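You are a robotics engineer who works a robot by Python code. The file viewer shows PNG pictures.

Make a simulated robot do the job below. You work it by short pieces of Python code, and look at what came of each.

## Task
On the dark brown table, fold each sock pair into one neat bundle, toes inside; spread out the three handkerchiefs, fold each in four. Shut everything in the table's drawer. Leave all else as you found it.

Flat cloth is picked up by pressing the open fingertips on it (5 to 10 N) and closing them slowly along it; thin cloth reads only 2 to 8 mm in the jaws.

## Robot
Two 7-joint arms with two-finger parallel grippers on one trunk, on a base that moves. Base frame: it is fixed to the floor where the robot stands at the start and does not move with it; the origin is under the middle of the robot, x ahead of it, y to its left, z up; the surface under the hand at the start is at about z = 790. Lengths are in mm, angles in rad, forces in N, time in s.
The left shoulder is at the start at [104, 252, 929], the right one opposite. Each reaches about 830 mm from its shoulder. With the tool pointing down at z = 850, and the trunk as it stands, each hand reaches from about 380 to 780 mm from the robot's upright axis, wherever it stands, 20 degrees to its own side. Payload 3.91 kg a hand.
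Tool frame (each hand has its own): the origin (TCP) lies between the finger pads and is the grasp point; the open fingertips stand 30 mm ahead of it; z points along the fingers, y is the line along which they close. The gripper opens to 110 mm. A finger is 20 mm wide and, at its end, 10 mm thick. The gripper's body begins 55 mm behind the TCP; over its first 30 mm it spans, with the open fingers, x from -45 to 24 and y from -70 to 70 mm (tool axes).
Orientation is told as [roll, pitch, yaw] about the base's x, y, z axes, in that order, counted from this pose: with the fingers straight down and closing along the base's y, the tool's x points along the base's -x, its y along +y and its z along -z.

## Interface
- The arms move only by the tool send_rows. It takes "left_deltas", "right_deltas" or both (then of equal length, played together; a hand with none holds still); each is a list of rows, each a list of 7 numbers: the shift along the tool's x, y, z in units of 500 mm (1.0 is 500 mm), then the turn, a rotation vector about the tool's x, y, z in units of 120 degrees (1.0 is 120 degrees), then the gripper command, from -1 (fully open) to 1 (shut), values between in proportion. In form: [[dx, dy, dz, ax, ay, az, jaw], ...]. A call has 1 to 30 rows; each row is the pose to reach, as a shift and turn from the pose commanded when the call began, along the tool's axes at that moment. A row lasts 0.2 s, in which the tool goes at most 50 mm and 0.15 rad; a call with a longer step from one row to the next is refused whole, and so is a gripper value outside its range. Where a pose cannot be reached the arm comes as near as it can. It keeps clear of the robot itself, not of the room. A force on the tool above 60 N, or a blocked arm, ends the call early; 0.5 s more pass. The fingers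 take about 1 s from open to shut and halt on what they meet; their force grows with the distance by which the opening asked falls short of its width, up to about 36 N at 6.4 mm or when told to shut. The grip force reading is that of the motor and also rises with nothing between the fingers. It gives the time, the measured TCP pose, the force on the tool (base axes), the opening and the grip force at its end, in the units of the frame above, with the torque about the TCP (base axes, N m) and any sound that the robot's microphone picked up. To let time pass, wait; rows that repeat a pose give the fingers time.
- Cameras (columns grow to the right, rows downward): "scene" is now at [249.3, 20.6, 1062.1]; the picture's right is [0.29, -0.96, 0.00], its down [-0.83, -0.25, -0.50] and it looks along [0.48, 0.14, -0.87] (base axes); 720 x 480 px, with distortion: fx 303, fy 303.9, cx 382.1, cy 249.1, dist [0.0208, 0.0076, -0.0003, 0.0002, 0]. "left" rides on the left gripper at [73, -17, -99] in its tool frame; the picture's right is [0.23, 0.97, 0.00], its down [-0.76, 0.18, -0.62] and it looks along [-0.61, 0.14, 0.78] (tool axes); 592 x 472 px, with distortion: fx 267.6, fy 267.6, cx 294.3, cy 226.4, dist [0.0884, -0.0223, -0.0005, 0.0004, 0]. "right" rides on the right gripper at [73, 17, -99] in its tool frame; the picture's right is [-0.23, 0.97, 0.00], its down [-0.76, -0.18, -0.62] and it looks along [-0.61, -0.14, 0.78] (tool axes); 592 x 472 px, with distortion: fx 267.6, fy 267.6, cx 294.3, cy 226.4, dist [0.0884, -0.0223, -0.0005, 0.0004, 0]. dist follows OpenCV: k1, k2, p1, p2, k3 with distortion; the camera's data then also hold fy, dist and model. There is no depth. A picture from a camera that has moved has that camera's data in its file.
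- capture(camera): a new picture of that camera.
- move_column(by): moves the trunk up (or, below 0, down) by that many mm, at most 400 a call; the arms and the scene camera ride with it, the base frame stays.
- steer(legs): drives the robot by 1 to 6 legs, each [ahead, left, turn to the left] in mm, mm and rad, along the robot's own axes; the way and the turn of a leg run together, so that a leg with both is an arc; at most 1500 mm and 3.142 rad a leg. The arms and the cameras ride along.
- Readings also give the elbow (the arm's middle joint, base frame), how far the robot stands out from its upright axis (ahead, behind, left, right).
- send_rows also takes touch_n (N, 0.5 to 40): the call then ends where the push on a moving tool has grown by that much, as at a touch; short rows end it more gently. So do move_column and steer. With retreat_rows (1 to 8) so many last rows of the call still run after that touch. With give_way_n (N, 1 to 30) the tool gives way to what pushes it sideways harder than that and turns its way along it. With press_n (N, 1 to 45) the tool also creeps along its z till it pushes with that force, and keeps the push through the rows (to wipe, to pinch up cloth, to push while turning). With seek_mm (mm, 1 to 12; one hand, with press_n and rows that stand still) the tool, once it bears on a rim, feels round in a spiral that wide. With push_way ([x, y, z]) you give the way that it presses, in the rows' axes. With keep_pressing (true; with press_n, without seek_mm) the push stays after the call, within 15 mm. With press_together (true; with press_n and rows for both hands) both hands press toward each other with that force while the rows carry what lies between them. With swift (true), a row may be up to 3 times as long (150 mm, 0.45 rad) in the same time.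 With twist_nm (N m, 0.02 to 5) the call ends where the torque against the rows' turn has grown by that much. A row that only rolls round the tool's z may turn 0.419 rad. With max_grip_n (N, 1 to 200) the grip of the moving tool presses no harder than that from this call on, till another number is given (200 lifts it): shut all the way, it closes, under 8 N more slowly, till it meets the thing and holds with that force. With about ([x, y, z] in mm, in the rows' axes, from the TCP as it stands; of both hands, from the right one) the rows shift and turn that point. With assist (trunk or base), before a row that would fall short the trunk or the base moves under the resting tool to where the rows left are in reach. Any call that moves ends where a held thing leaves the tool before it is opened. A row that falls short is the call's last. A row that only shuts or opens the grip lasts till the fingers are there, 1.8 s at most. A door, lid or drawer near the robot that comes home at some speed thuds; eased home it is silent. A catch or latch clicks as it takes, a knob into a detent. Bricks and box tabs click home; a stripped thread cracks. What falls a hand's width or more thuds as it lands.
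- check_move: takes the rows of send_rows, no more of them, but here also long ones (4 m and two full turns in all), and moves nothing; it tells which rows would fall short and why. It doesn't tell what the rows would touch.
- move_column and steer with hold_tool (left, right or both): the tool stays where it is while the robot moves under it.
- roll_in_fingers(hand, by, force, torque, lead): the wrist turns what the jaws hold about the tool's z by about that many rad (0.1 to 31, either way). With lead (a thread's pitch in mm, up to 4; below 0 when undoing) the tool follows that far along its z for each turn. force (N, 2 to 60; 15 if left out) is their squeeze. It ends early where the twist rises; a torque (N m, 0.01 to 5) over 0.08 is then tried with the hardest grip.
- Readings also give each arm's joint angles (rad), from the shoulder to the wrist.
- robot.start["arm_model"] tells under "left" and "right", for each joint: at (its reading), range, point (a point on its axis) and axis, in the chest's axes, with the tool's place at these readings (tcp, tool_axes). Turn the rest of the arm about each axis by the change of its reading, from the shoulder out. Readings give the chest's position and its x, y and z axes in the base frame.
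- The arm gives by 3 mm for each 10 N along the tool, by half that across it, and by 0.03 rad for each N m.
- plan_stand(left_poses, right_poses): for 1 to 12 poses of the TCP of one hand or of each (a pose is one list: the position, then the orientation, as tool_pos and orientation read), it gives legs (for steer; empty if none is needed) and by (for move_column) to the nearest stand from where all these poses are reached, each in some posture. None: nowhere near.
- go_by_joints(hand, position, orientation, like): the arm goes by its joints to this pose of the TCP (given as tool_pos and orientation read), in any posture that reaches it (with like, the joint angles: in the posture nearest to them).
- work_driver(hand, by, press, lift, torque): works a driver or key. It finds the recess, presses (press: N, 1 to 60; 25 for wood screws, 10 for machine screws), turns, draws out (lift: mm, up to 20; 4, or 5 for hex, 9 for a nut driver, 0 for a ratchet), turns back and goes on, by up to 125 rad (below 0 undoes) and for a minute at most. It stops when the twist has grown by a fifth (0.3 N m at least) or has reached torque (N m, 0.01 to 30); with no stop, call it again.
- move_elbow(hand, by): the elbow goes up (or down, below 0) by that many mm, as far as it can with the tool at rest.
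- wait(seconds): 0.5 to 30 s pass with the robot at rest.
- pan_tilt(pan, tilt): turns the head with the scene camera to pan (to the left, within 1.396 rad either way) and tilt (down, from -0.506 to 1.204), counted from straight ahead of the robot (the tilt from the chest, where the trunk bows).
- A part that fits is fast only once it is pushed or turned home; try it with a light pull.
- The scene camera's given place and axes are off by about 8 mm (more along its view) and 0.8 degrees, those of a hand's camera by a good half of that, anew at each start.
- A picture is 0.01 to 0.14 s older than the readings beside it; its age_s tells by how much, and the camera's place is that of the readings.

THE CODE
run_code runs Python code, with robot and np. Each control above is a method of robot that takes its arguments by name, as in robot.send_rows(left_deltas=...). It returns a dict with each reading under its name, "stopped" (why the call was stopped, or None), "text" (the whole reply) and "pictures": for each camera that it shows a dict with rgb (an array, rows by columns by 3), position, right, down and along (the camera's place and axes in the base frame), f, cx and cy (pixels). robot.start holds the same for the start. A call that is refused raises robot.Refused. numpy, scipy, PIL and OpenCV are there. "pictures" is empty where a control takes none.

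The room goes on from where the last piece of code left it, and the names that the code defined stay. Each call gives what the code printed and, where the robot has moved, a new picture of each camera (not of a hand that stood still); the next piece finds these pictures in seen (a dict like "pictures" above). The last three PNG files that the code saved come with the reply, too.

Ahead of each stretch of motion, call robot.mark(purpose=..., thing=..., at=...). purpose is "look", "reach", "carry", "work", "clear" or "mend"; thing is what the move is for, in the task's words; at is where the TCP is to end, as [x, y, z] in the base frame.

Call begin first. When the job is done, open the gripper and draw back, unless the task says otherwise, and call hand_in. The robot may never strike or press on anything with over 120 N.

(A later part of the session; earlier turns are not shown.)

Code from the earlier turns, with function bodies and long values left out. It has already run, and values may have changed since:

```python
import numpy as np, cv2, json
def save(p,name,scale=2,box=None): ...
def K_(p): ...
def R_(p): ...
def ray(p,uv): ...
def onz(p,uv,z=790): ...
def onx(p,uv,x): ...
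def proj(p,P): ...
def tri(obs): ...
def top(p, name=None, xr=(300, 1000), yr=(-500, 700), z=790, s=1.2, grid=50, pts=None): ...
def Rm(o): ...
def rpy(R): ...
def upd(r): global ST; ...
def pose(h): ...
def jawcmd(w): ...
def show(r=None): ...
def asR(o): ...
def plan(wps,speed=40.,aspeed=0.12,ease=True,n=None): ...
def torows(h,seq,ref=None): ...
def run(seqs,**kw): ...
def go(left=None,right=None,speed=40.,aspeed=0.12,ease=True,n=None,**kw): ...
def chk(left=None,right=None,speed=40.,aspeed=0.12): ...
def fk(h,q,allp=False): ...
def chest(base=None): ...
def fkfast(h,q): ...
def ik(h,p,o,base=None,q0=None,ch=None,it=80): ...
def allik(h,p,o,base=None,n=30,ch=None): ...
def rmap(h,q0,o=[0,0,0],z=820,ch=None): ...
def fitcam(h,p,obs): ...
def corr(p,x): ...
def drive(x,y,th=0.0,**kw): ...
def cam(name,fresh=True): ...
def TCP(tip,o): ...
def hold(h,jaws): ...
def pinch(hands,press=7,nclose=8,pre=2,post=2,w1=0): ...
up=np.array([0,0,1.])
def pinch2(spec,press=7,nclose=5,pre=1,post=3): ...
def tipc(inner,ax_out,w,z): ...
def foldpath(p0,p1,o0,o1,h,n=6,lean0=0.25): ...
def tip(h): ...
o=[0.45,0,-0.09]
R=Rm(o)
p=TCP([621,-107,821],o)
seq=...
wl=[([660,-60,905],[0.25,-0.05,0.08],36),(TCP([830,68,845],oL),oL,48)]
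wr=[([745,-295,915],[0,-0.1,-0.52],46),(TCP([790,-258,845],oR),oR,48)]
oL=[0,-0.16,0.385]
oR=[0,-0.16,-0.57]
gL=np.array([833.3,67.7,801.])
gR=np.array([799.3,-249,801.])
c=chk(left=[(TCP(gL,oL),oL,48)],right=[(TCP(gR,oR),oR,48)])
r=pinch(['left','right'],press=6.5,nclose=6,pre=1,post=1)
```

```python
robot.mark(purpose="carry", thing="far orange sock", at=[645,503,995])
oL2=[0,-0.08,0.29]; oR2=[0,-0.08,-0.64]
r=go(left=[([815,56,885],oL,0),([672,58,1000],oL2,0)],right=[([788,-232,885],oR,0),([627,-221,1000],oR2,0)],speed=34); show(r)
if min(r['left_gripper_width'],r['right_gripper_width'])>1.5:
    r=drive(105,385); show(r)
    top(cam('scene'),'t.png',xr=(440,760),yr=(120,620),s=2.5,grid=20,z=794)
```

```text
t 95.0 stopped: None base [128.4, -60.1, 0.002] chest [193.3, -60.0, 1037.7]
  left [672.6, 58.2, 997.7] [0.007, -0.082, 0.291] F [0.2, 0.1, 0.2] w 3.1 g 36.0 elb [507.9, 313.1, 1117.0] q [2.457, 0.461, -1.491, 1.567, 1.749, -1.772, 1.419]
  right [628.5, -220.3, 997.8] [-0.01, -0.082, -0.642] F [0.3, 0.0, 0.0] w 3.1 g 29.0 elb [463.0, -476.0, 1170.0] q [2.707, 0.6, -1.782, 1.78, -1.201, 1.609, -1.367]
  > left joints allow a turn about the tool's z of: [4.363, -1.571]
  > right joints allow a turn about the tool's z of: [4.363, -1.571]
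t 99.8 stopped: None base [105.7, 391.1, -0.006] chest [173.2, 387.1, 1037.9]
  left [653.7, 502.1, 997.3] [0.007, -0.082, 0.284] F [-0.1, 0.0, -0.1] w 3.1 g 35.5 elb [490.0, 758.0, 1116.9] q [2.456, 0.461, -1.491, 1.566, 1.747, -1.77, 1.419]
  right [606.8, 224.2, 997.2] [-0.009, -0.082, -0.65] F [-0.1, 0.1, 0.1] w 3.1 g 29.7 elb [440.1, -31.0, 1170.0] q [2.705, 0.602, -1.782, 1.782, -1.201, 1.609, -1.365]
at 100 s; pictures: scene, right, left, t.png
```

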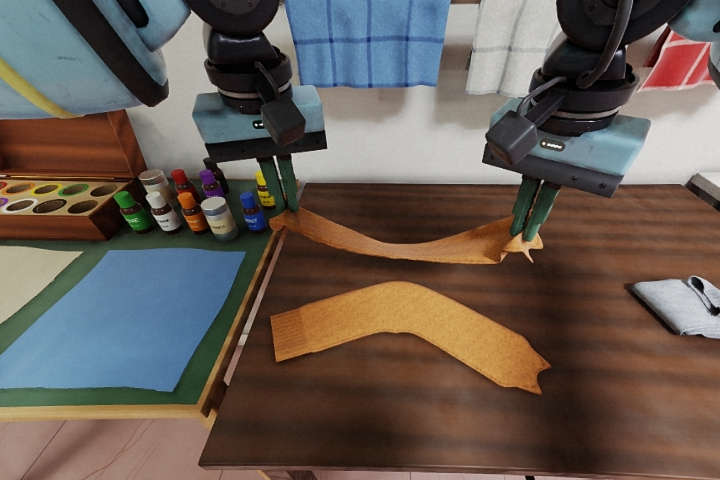

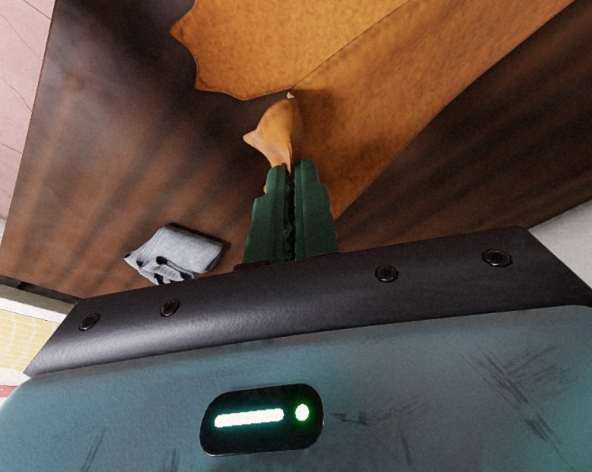

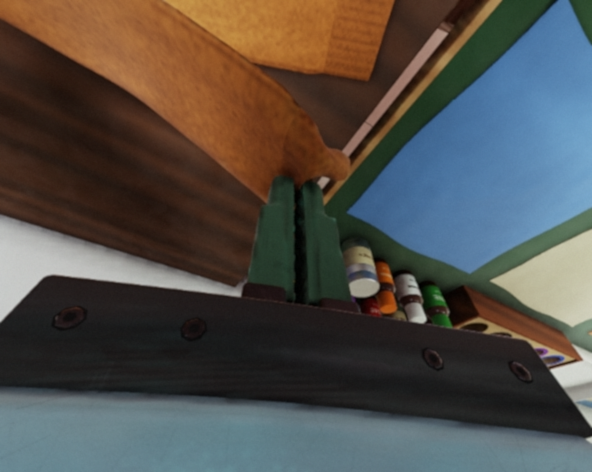

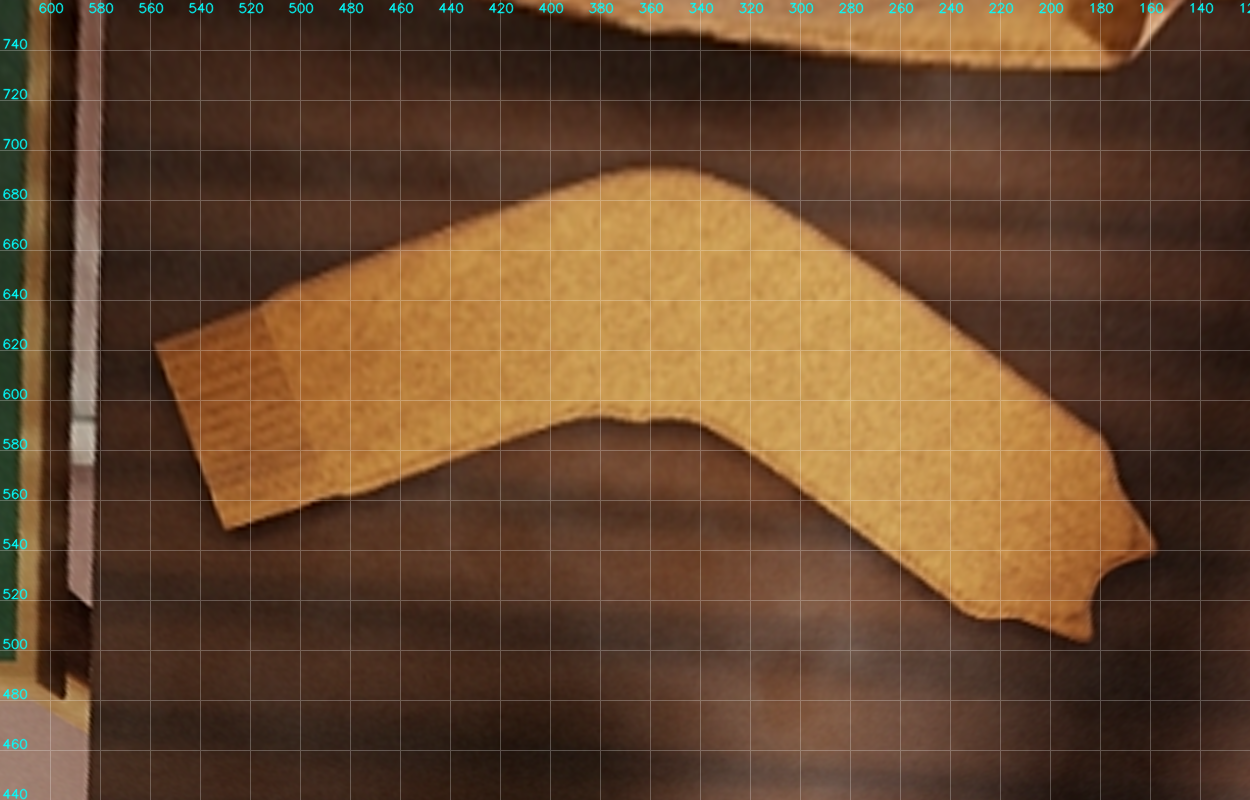

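```python
robot.mark(purpose="carry", thing="far orange sock", at=[594,497,835])
oL=[0,-0.06,0.35]; oR=[0,-0.06,-0.62]
fL=np.array([596,498,805.]); fR=np.array([551,223,805.])
r=go(left=[(TCP(fL+[57,-1,115],oL),oL,0),(TCP(fL+[30,-3,55],oL),oL,0),(TCP(fL,oL),oL,0)],
     right=[(TCP(fR+[57,-6,115],oR),oR,0),(TCP(fR+[30,-4,55],oR),oR,0),(TCP(fR,oR),oR,0)],speed=20); show(r)
top(cam('scene'),'t.png',xr=(440,760),yr=(120,620),s=2.5,grid=20,z=796);
```

```text
t 102.5 stopped: None base [105.7, 391.3, -0.006] chest [173.0, 387.6, 1037.9]
  left [594.3, 497.6, 834.5] [-0.004, -0.06, 0.351] F [0.1, 0.0, 0.3] w 3.1 g 36.3 elb [489.9, 788.0, 1036.0] q [2.204, 0.559, -1.62, 1.913, 1.529, -1.538, 1.712]
  right [549.9, 224.6, 835.1] [-0.002, -0.059, -0.616] F [-0.2, 0.0, 0.4] w 3.1 g 29.1 elb [452.0, -54.0, 1102.0] q [2.484, 0.681, -1.939, 2.121, -1.499, 1.33, -1.141]
  > left joints allow a turn about the tool's z of: [4.712, -1.222]
  > right joints allow a turn about the tool's z of: [4.189, -1.745]
at 103 s; pictures: scene, right, left, t.png
```

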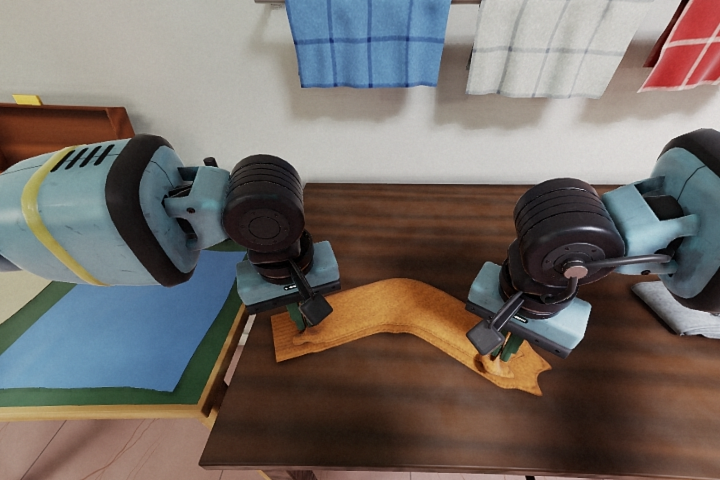

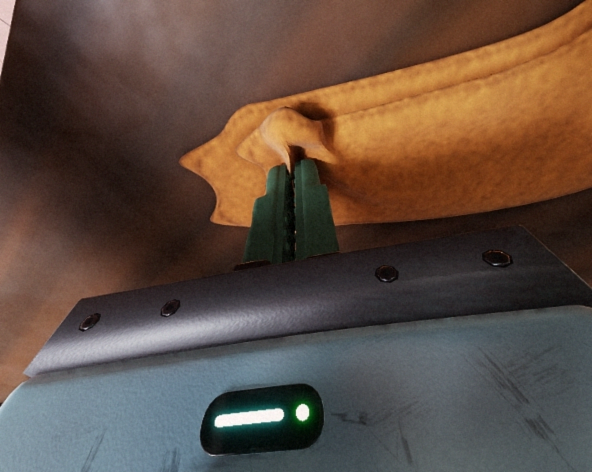

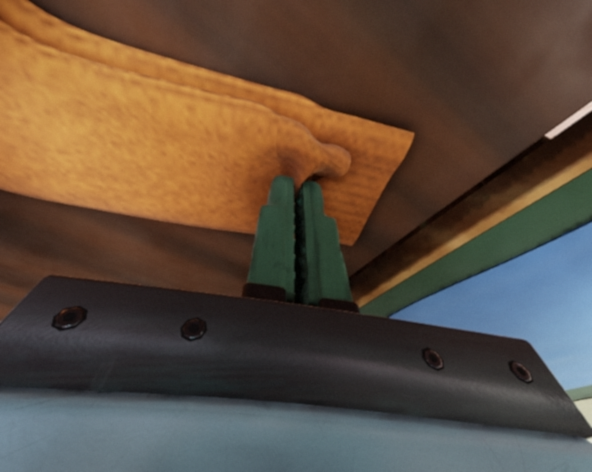

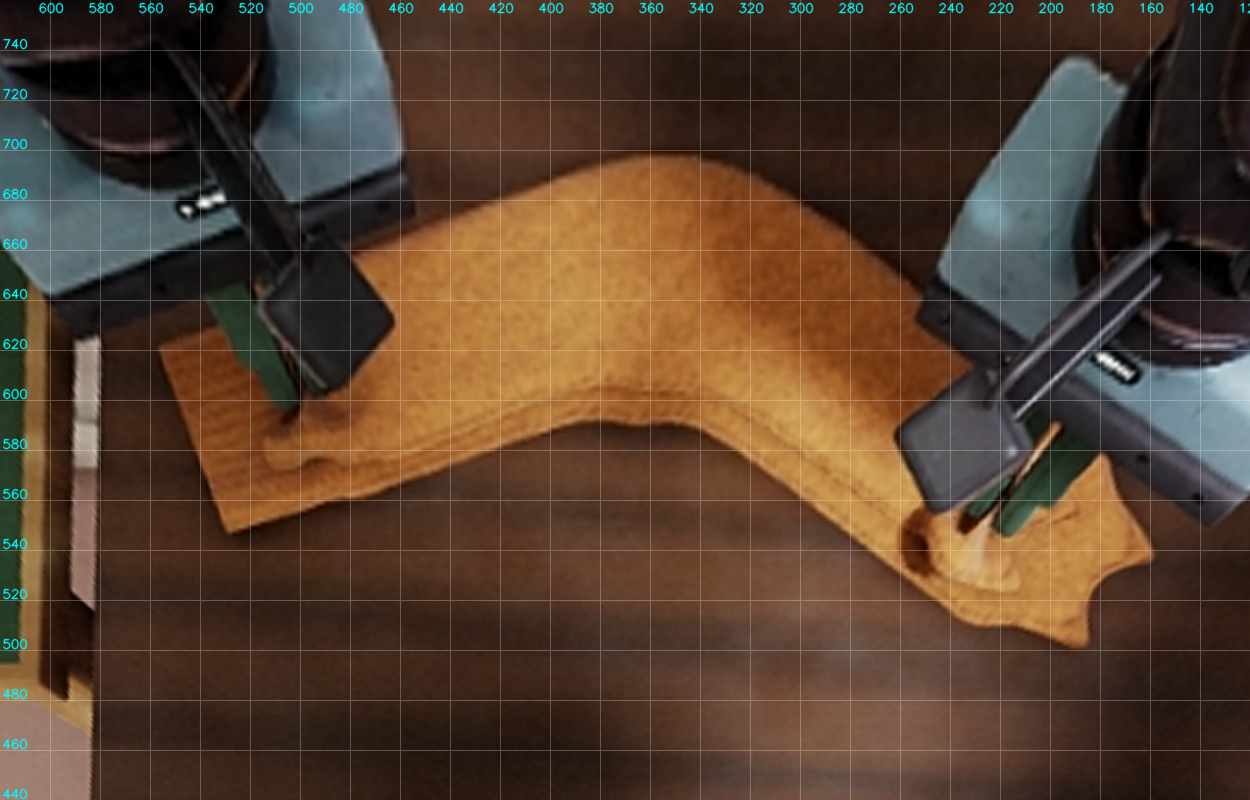

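```python
tR=tip('right')+[-8,3,0]; tL=tip('left')+[-8,-1,0]
wr=[(TCP(tR,oR),oR,0)]+foldpath(tR,[627,364,810],oR,[-0.45,0,-0.35],55)
wl=[(TCP(tL,oL),oL,0)]
for k in range(1,7):
    f=min(1,k/5); o=[-0.5*f,-0.06*(1-f),0.35]; wl.append((TCP(tL+up*4*f,o),o,0))
c=chk(left=wl,right=wr,speed=24)
if 'every row' in c['text']:
    robot.mark(purpose="work", thing="toes of the orange sock pair", at=wr[-1][0].tolist())
    r=go(left=wl,right=wr,speed=24); show(r)
    top(cam('scene'),'t.png',xr=(440,760),yr=(120,620),s=2.5,grid=20,z=796)
```

```text
12 rows: every row is in reach
t 105.2 stopped: None base [105.7, 391.3, -0.006] chest [173.0, 387.7, 1038.1]
  left [583.1, 511.0, 835.4] [-0.496, 0.002, 0.353] F [-0.1, 0.1, -0.1] w 3.1 g 36.1 elb [425.0, 876.8, 997.1] q [2.032, 0.887, -1.489, 2.126, 1.473, -1.101, 1.597]
  right [631.1, 375.8, 837.1] [-0.447, 0.002, -0.353] F [-0.2, -0.4, 0.1] w 3.1 g 29.0 elb [513.2, 190.1, 1077.9] q [2.356, -0.087, -1.932, 1.155, -1.262, 1.758, -1.632]
  > left joints allow a turn about the tool's z of: [4.538, -1.396]
  > right joints allow a turn about the tool's z of: [2.443, -1.396]
at 105 s; pictures: scene, right, left, t.png
```

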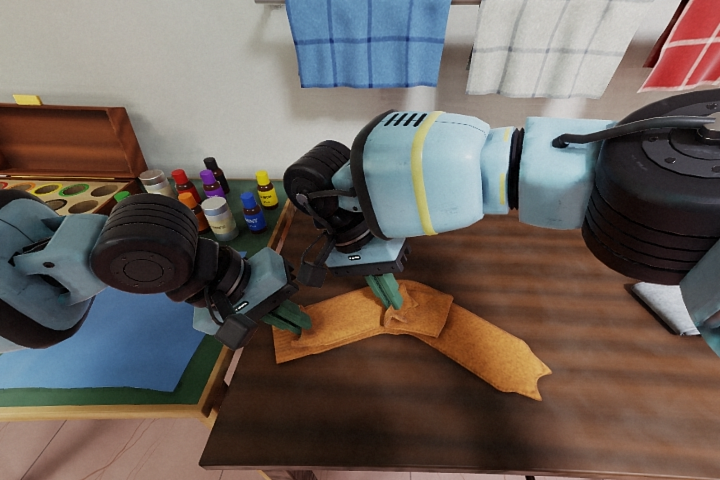

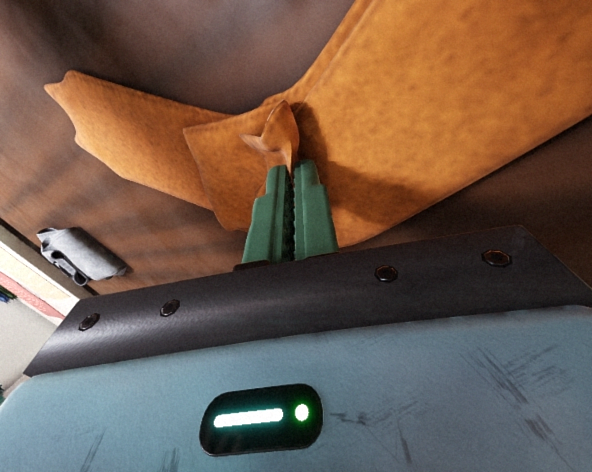

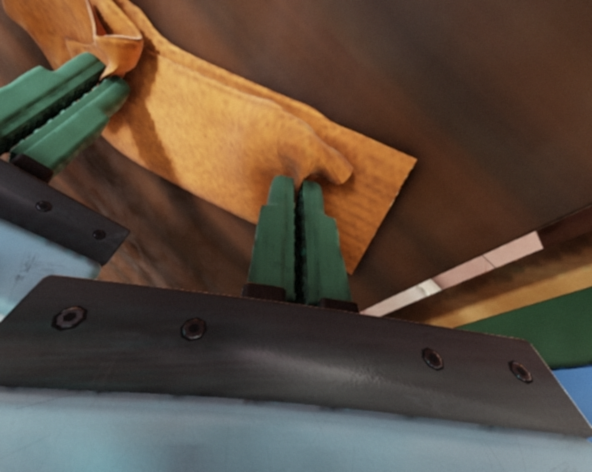

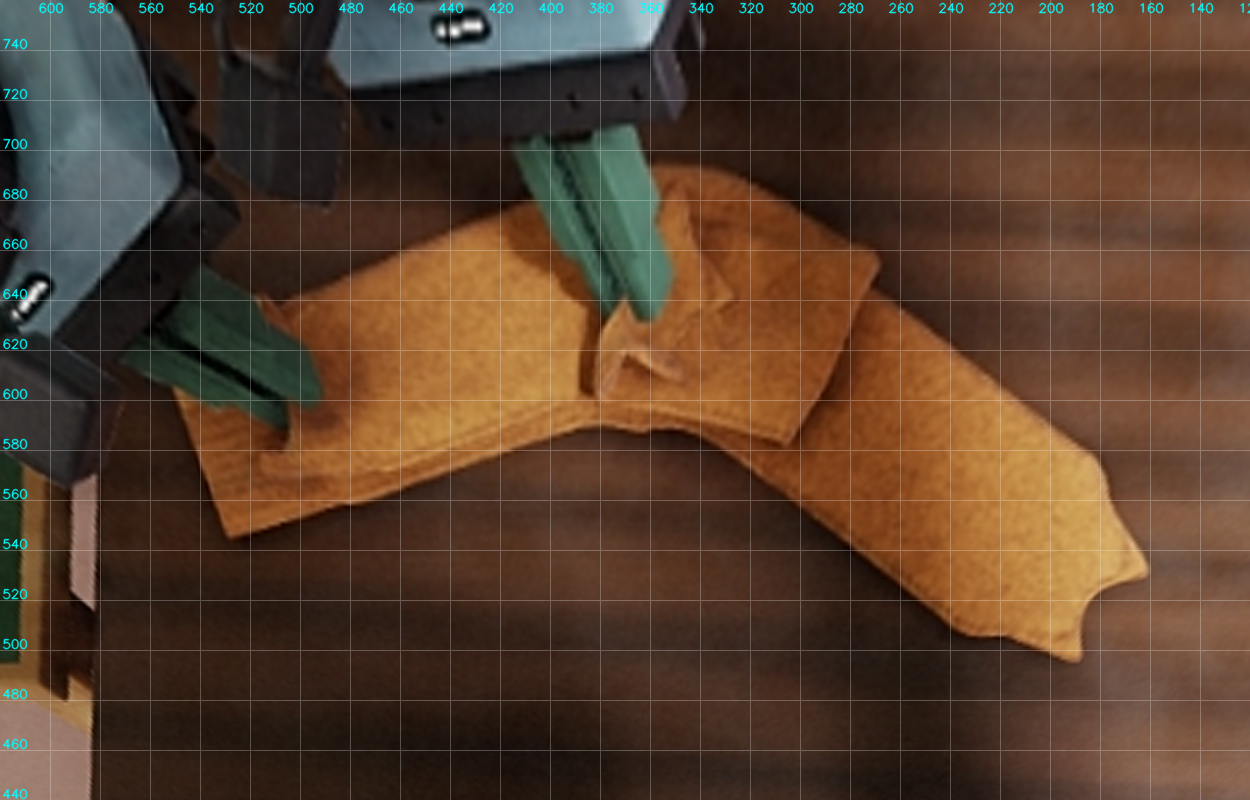

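```python
robot.mark(purpose="clear", thing="toes of the orange sock pair", at=[630,375,880])
p,R=pose('right')
r=run({'right':[(p+up*1,R,12),(p+up*3,R,24),(p+up*4,R,26),(p+up*10-R[:,2]*6,R,26),(p+up*22-R[:,2]*10,R,26),(p+up*40-R[:,2]*6,R,26)]})
oR=[0,0,-0.65]
robot.mark(purpose="reach", thing="lower toe of the orange sock pair", at=TCP([535,207,825],oR).tolist())
r=go(right=[([590,300,885],[-0.2,0,-0.5],40),(TCP([535,207,825],oR),oR,48)],speed=40); show(r)
top(cam('right'),'tr.png',xr=(470,630),yr=(130,310),s=4,grid=20,z=794);
```

```text
t 108.7 stopped: None base [105.7, 391.4, -0.006] chest [173.2, 387.5, 1037.3]
  left [583.1, 511.0, 835.5] [-0.493, 0.002, 0.355] F [0.1, 0.0, -0.1] w 3.1 g 35.9 elb [424.9, 876.9, 1001.9] q [2.061, 0.888, -1.518, 2.126, 1.484, -1.086, 1.6]
  right [535.6, 206.9, 854.5] [-0.003, 0.0, -0.647] F [0.0, 0.2, 0.1] w 47.2 g 0.1 elb [433.0, -76.8, 1106.1] q [2.522, 0.768, -1.916, 2.157, -1.41, 1.358, -1.173]
  > right joints allow a turn about the tool's z of: [4.189, -1.745]
at 109 s; pictures: scene, right, tr.png
```

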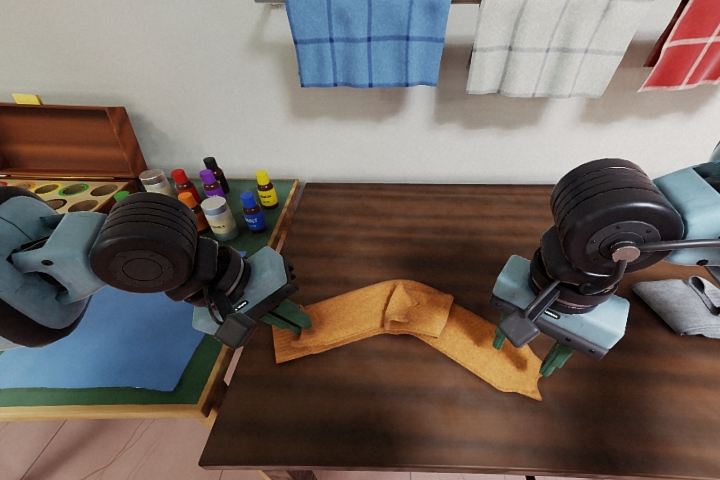

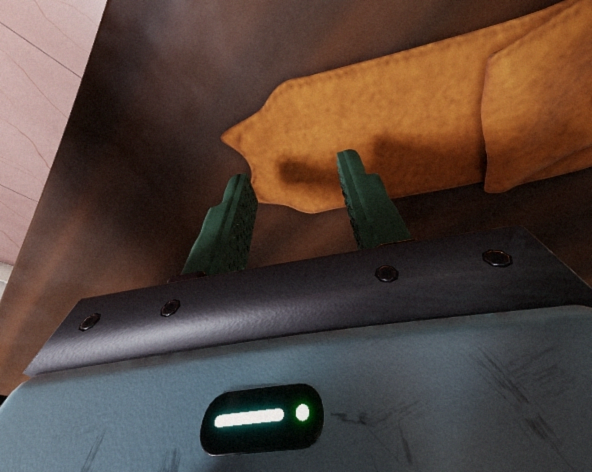

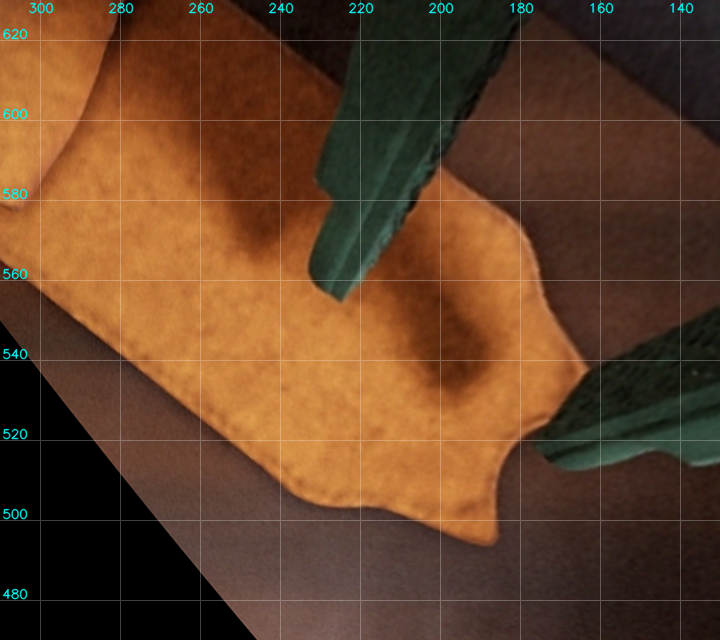

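```python
gR=np.array([536.5,207.5,800.]); aR=-np.array([np.sin(.65),np.cos(.65),0])
robot.mark(purpose="reach", thing="lower toe of the orange sock pair", at=TCP(gR,oR).tolist())
r=go(right=[(TCP(gR,oR),oR,48)],n=3)
robot.mark(purpose="work", thing="lower toe of the orange sock pair", at=TCP(gR-aR*18,oR).tolist())
r=pinch2({'right':-aR*18},press=6.5,nclose=9,pre=2,post=3); show(r)
if r['right_gripper_width']>2:
    w=foldpath(tip('right'),[626,358,816],oR,[-0.45,0,-0.35],60)
    c=chk(right=w,speed=24)
    if 'every row' in c['text']:
        robot.mark(purpose="work", thing="lower toe of the orange sock pair", at=w[-1][0].tolist())
        r=go(right=w,speed=24); show(r)
        top(cam('scene'),'t.png',xr=(500,760),yr=(220,600),s=3,grid=20,z=800)
```

```text
t 112.9 stopped: None base [105.7, 391.3, -0.006] chest [172.9, 387.5, 1037.3]
  left [582.7, 510.8, 835.6] [-0.494, 0.002, 0.353] F [0.2, 0.0, 0.0] w 3.1 g 36.3 elb [424.9, 876.9, 1001.9] q [2.061, 0.888, -1.518, 2.128, 1.484, -1.084, 1.6]
  right [547.8, 221.4, 823.9] [0.007, -0.002, -0.654] F [-1.2, -1.2, 5.9] w 4.2 g 7.1 elb [450.0, -62.1, 1089.0] q [2.442, 0.712, -1.929, 2.107, -1.485, 1.311, -1.145]
  > right joints allow a turn about the tool's z of: [4.363, -1.745]
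11 rows: every row is in reach
t 115.6 stopped: None base [105.7, 391.3, -0.006] chest [173.1, 387.5, 1037.1]
  left [582.9, 510.7, 835.6] [-0.494, 0.002, 0.353] F [0.0, -0.1, 0.0] w 3.1 g 35.9 elb [424.9, 876.9, 1001.9] q [2.061, 0.888, -1.518, 2.128, 1.484, -1.086, 1.6]
  right [629.8, 371.0, 840.2] [-0.456, 0.002, -0.347] F [-0.5, -0.2, 0.2] w 4.2 g 6.7 elb [514.1, 186.0, 1079.1] q [2.361, -0.073, -1.925, 1.175, -1.267, 1.772, -1.63]
  > right joints allow a turn about the tool's z of: [2.793, -1.396]
at 116 s; pictures: scene, right, t.png
```

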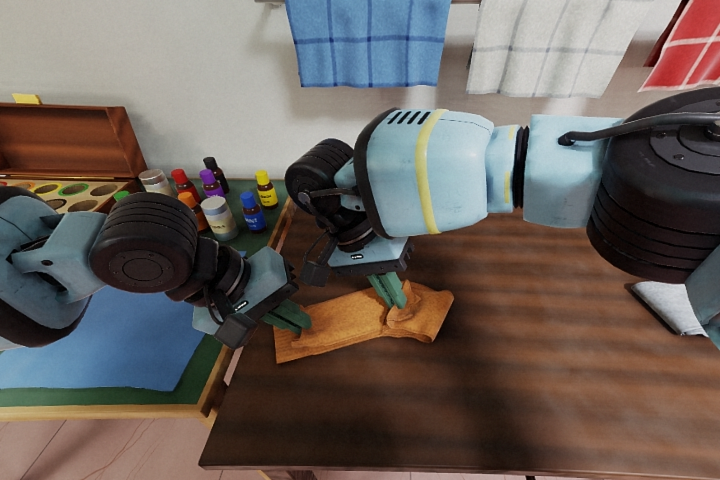

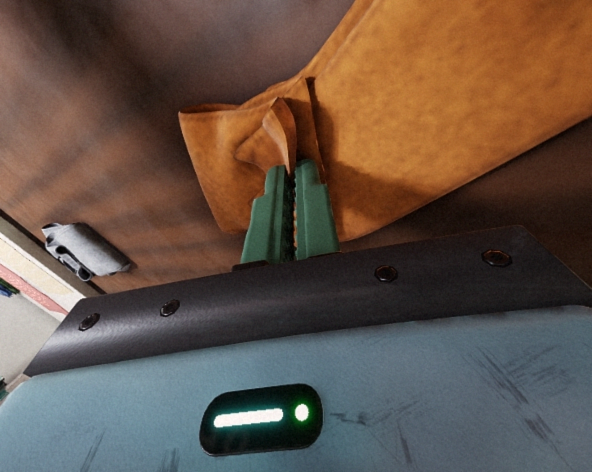

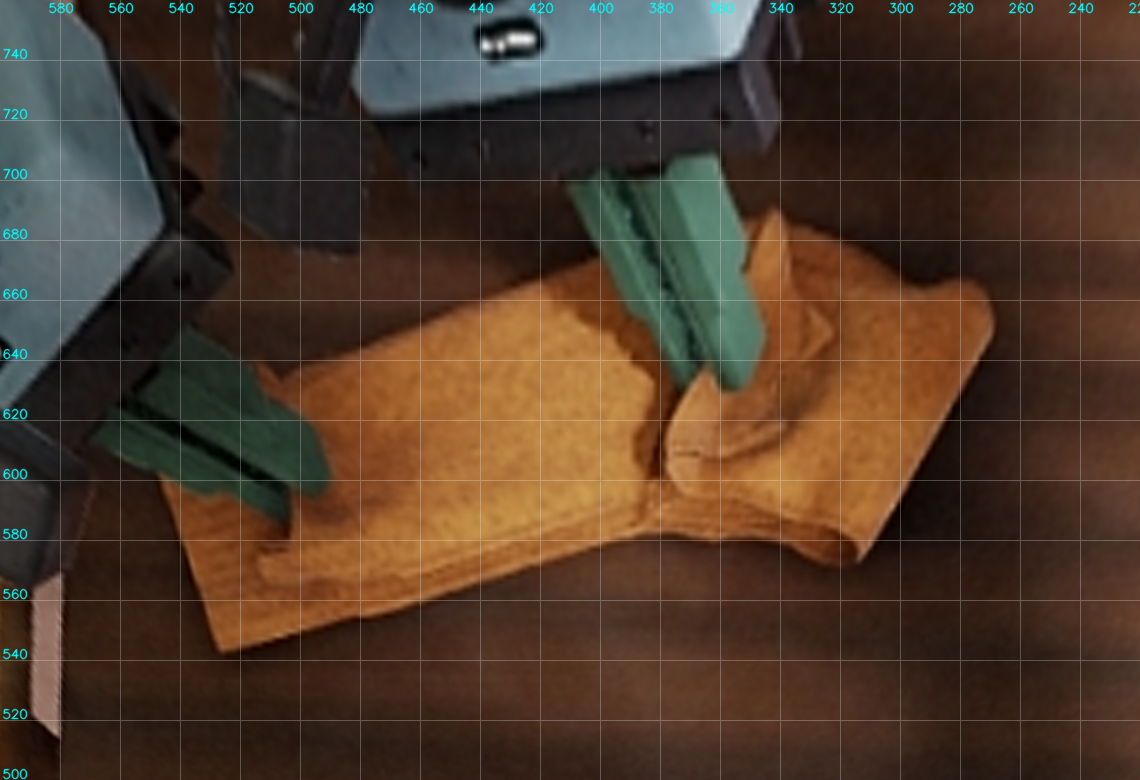

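```python
robot.mark(purpose="clear", thing="toes of the orange sock pair", at=[590,40,910])
p,R=pose('right')
seq=[(p+up*0,R,12),(p+up*2,R,24),(p+up*3,R,26),(p+up*9-R[:,2]*6,R,26),(p+up*22-R[:,2]*10,R,26),(p+up*40-R[:,2]*6,R,26)]
r=run({'right':seq})
r=go(right=[([615,280,905],[-0.25,0,-0.3],30),([590,40,915],[0,0,-0.2],30)],speed=45)
for rl in (0.5,0.42,0.32):
    w=foldpath(tip('left'),[622,322,821],[-0.49,0,0.35],[rl,0,-0.08],58)
    c=chk(left=w,speed=24)
    if 'every row' in c['text']:
        robot.mark(purpose="work", thing="cuffs of the orange sock pair", at=w[-1][0].tolist())
        r=go(left=w,speed=24); show(r)
        top(cam('scene'),'t.png',xr=(500,760),yr=(220,600),s=3,grid=20,z=805); break
```

```text
13 rows: left hand would fall short: row 11, 12, 13 (row 11: the arm would meet the robot's body; short by 3.0 mm and 0.017 rad; no clear posture reaches the last pose from here; it does with the base 0.0 mm ahead and -100.0 to the left; it does with the tool turned by [-0.262, 0.017, 0.0] rad about the base axes; with assist the robot looks for a place from which the rows are in reach)
13 rows: left hand would fall short: row 12, 13 (row 12: the arm would meet the robot's body; short by 8.0 mm and 0.035 rad; no clear posture reaches the last pose from here; it does with the base 100.0 mm ahead and 0.0 to the left; it does with the tool turned by [-0.262, 0.017, 0.0] rad about the base axes; with assist the robot looks for a place from which the rows are in reach)
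12 rows: every row is in reach
t 122.8 stopped: None base [105.7, 391.3, -0.006] chest [172.9, 387.6, 1038.0]
  left [620.8, 312.4, 849.8] [0.319, -0.002, -0.084] F [-0.2, 0.1, 0.1] w 2.9 g 35.6 elb [508.8, 541.0, 1057.9] q [2.283, -0.202, -1.724, 1.122, 1.639, -1.763, 1.225]
  right [589.3, 40.6, 914.9] [-0.003, 0.001, -0.202] F [0.0, 0.2, 0.0] w 30.0 g 0.1 elb [348.2, -150.1, 1093.1] q [2.611, 1.105, -1.885, 1.906, -1.36, 1.592, -2.176]
  > left joints allow a turn about the tool's z of: [4.189, -1.745]
at 123 s; pictures: scene, right, left, t.png
```

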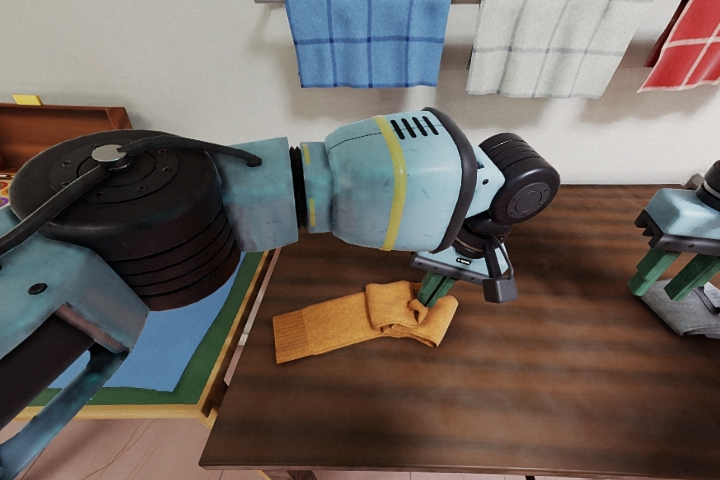

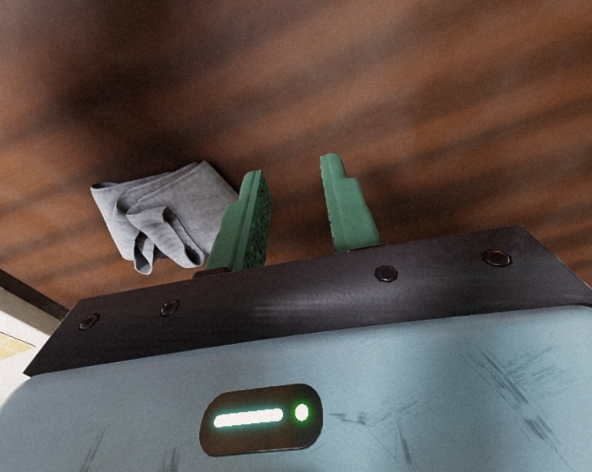

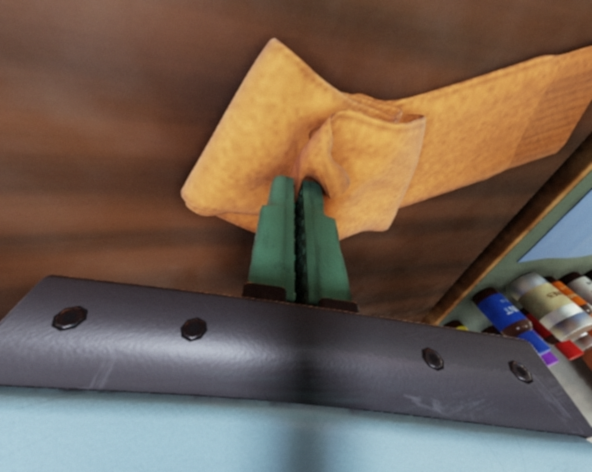

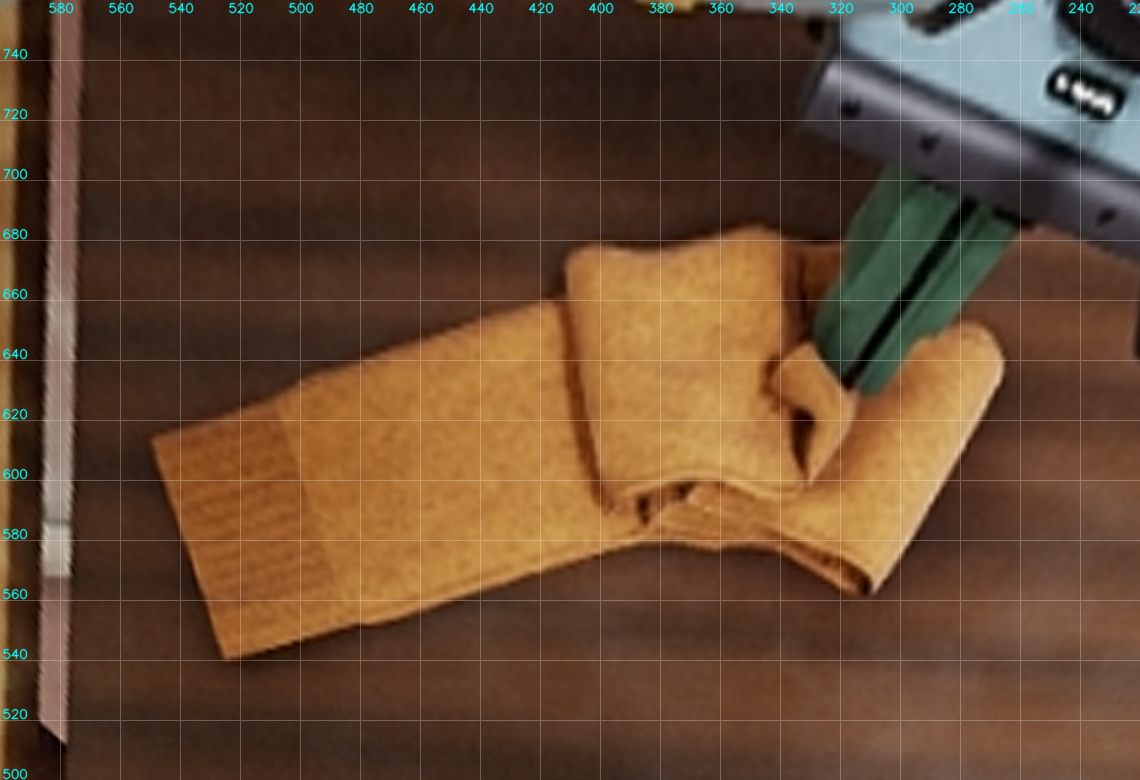

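```python
robot.mark(purpose="clear", thing="cuffs of the orange sock pair", at=[616,305,890])
o=[0.3,0,-0.09]; R=Rm(o); p=TCP([617,318,820],o)
seq=[(p,R,0),(p+up*1,R,12),(p+up*2+[0,-2,0],R,24),(p+up*3+[0,-4,0],R,26),(p+up*8-R[:,2]*8+[0,-4,0],R,26),(p+up*20-R[:,2]*14+[0,-2,0],R,26),(p+up*38-R[:,2]*12,R,26)]
r=run({'left':seq})
oL=[0,0,0.33]; aL=np.array([-np.sin(.33),np.cos(.33),0]); gL=np.array([574,540,825.])-aL*29
robot.mark(purpose="reach", thing="lower cuff of the orange sock pair", at=TCP(gL,oL).tolist())
r=go(left=[([602,410,895],[0.12,0,0.12],40),(TCP(gL,oL),oL,48)],speed=40); show(r)
top(cam('left'),'tl.png',xr=(510,690),yr=(380,580),s=4,grid=20,z=794,pts=[gL]);
top(cam('scene'),'t.png',xr=(500,760),yr=(220,600),s=3,grid=20,z=805);
```

```text
t 126.7 stopped: None base [105.7, 391.3, -0.006] chest [173.1, 387.4, 1037.7]
  left [583.0, 512.1, 855.4] [0.002, 0.003, 0.334] F [-0.2, 0.1, -0.1] w 47.7 g 0.0 elb [482.0, 803.2, 1043.0] q [2.227, 0.611, -1.583, 1.936, 1.627, -1.576, 1.667]
  right [589.3, 40.3, 914.8] [-0.002, 0.001, -0.202] F [0.0, -0.2, 0.3] w 30.0 g 0.0 elb [346.9, -150.2, 1095.0] q [2.628, 1.103, -1.904, 1.906, -1.354, 1.583, -2.178]
  > left joints allow a turn about the tool's z of: [4.538, -1.396]
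at 127 s; pictures: scene, left, tl.png, t.png
```

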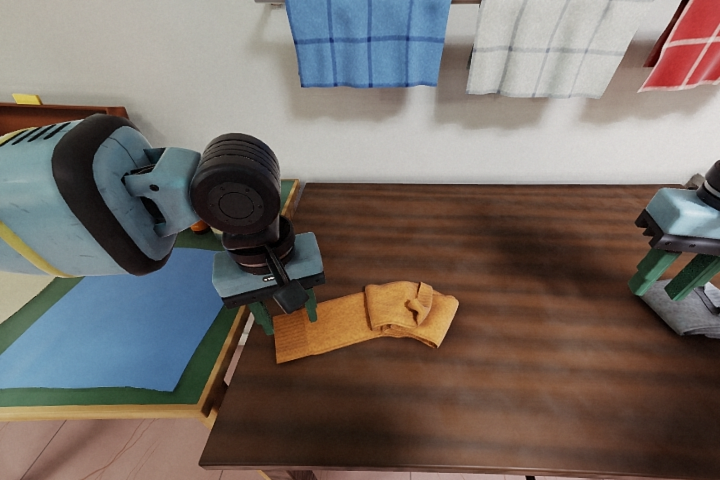

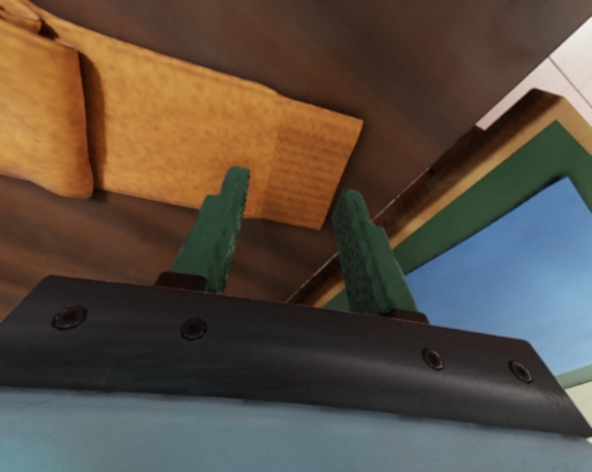

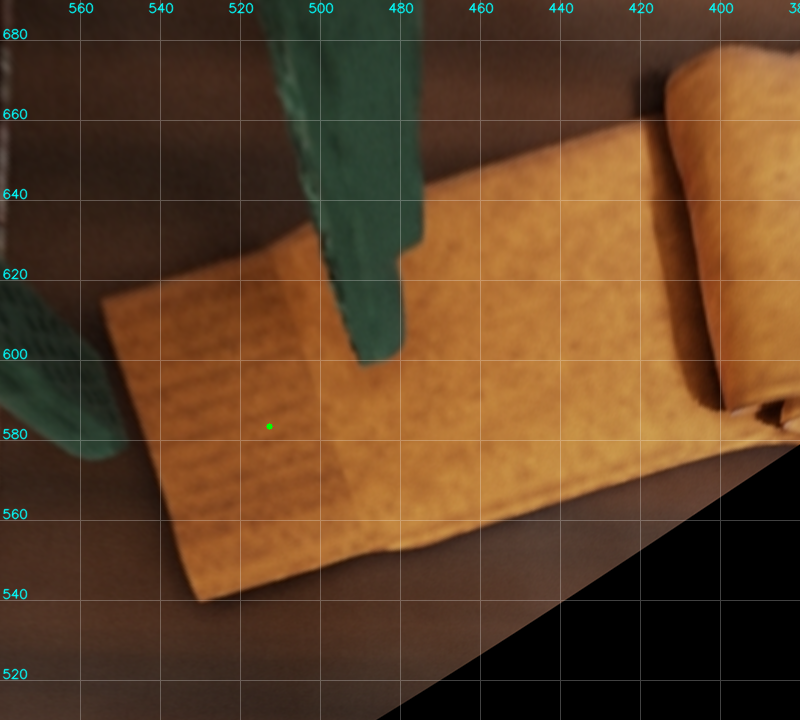

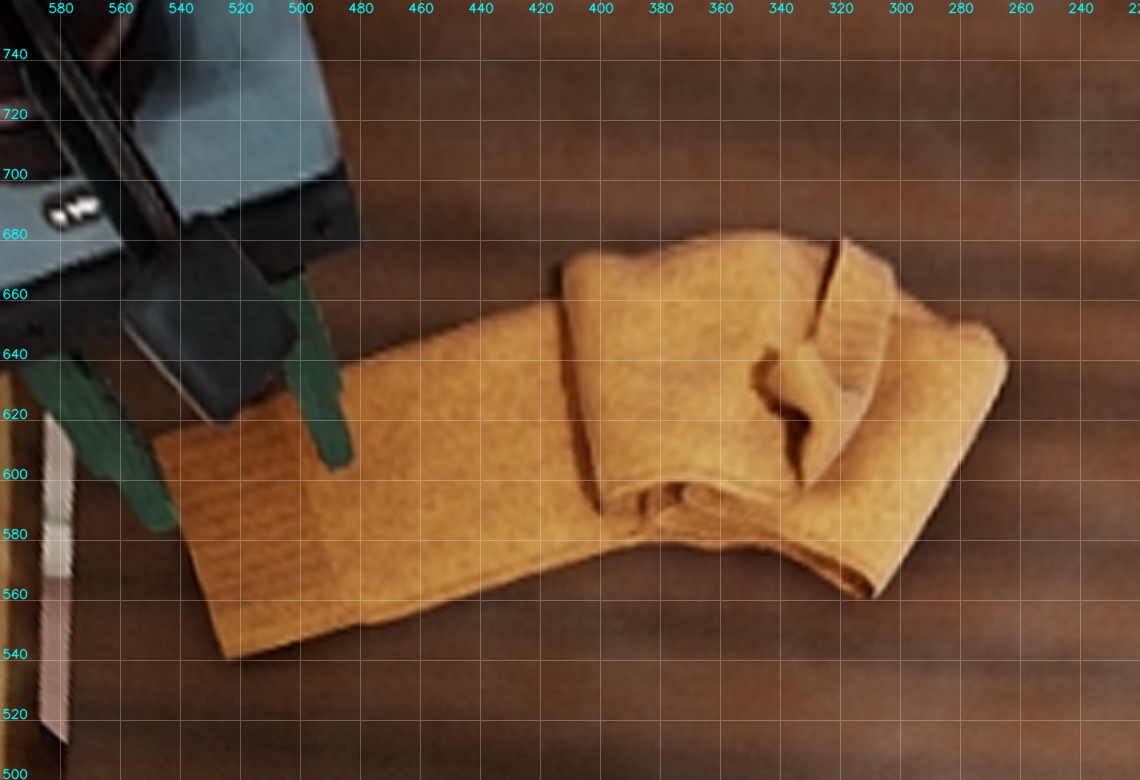

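```python
gL=np.array([587,514.5,800.])
robot.mark(purpose="reach", thing="lower cuff of the orange sock pair", at=TCP(gL,oL).tolist())
r=go(left=[(TCP(gL,oL),oL,48)],n=3)
robot.mark(purpose="work", thing="lower cuff of the orange sock pair", at=TCP(gL-[0,0,7],oL).tolist())
r=pinch2({'left':aL*2},press=6.5,nclose=9,pre=2,post=3); show(r)
top(cam('scene'),'t.png',xr=(500,760),yr=(220,600),s=3,grid=20,z=805);
```

```text
t 136.1 stopped: None base [105.7, 391.3, -0.006] chest [172.7, 387.3, 1037.7]
  left [586.8, 515.9, 823.2] [0.0, -0.004, 0.328] F [0.2, -1.1, 6.6] w 4.4 g 5.5 elb [481.0, 805.9, 1024.9] q [2.168, 0.618, -1.609, 1.93, 1.552, -1.534, 1.648]
  right [589.0, 40.3, 914.9] [-0.002, 0.001, -0.202] F [0.0, 0.1, 0.3] w 30.0 g 0.1 elb [346.9, -150.2, 1095.0] q [2.628, 1.103, -1.904, 1.906, -1.354, 1.583, -2.178]
  > left joints allow a turn about the tool's z of: [4.538, -1.222]
at 136 s; pictures: scene, left, t.png
```

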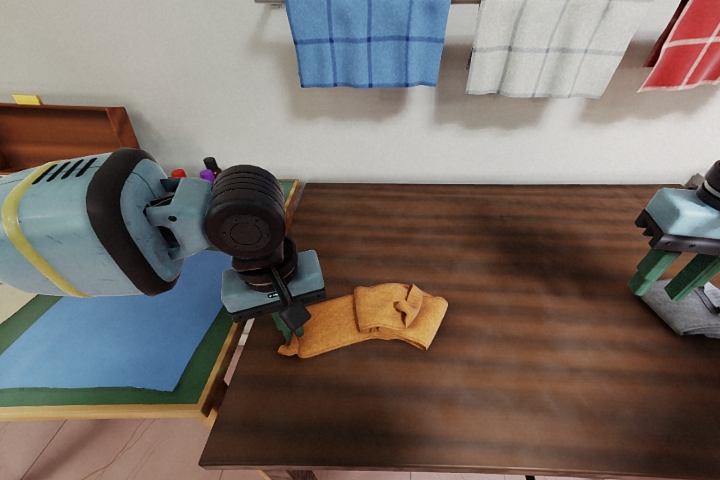

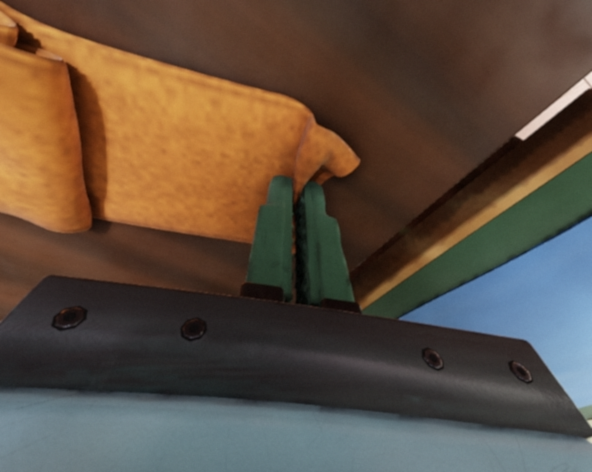

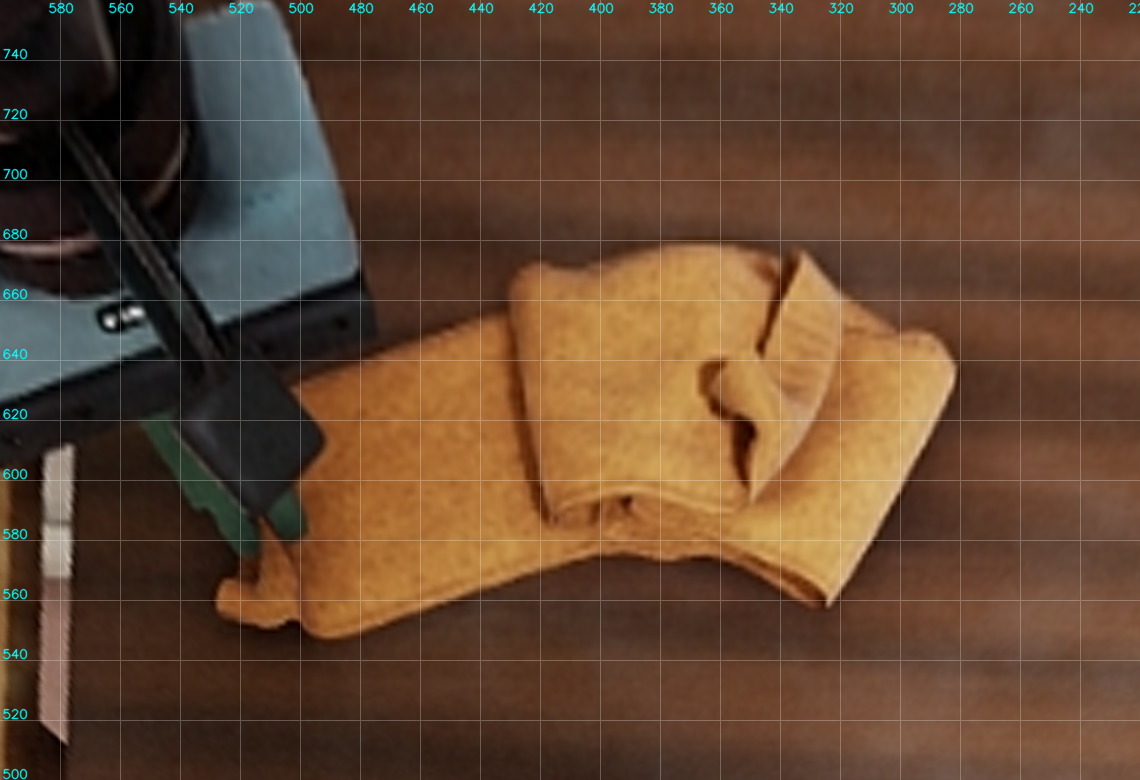

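```python
t0=tip('left')+aL*40+up*10
for rl in (0.6,0.5,0.42,0.32):
    w=[(TCP(t0,oL),oL,0)]+foldpath(t0,[606,392,823],oL,[rl,0,-0.05],55)
    c=chk(left=w,speed=24)
    if 'every row' in c['text']:
        robot.mark(purpose="work", thing="lower cuff of the orange sock pair", at=w[-1][0].tolist())
        r=go(left=w,speed=24); show(r)
        top(cam('scene'),'t.png',xr=(500,760),yr=(220,600),s=3,grid=20,z=812); break
```

```text
13 rows: every row is in reach
t 139.1 stopped: None base [105.7, 391.3, -0.006] chest [172.6, 387.6, 1039.3]
  left [604.7, 376.3, 844.6] [0.6, 0.0, -0.045] F [-0.1, 0.4, 0.7] w 4.2 g 4.5 elb [504.9, 548.0, 1095.0] q [2.414, -0.188, -1.984, 1.264, 1.803, -1.805, 1.302]
  right [589.3, 40.5, 914.7] [-0.003, 0.001, -0.202] F [-0.2, -0.3, 0.0] w 30.0 g 0.1 elb [347.1, -149.9, 1097.0] q [2.625, 1.103, -1.908, 1.906, -1.356, 1.58, -2.178]
  > left joints allow a turn about the tool's z of: [4.189, 0.0]
at 139 s; pictures: scene, left, t.png
```

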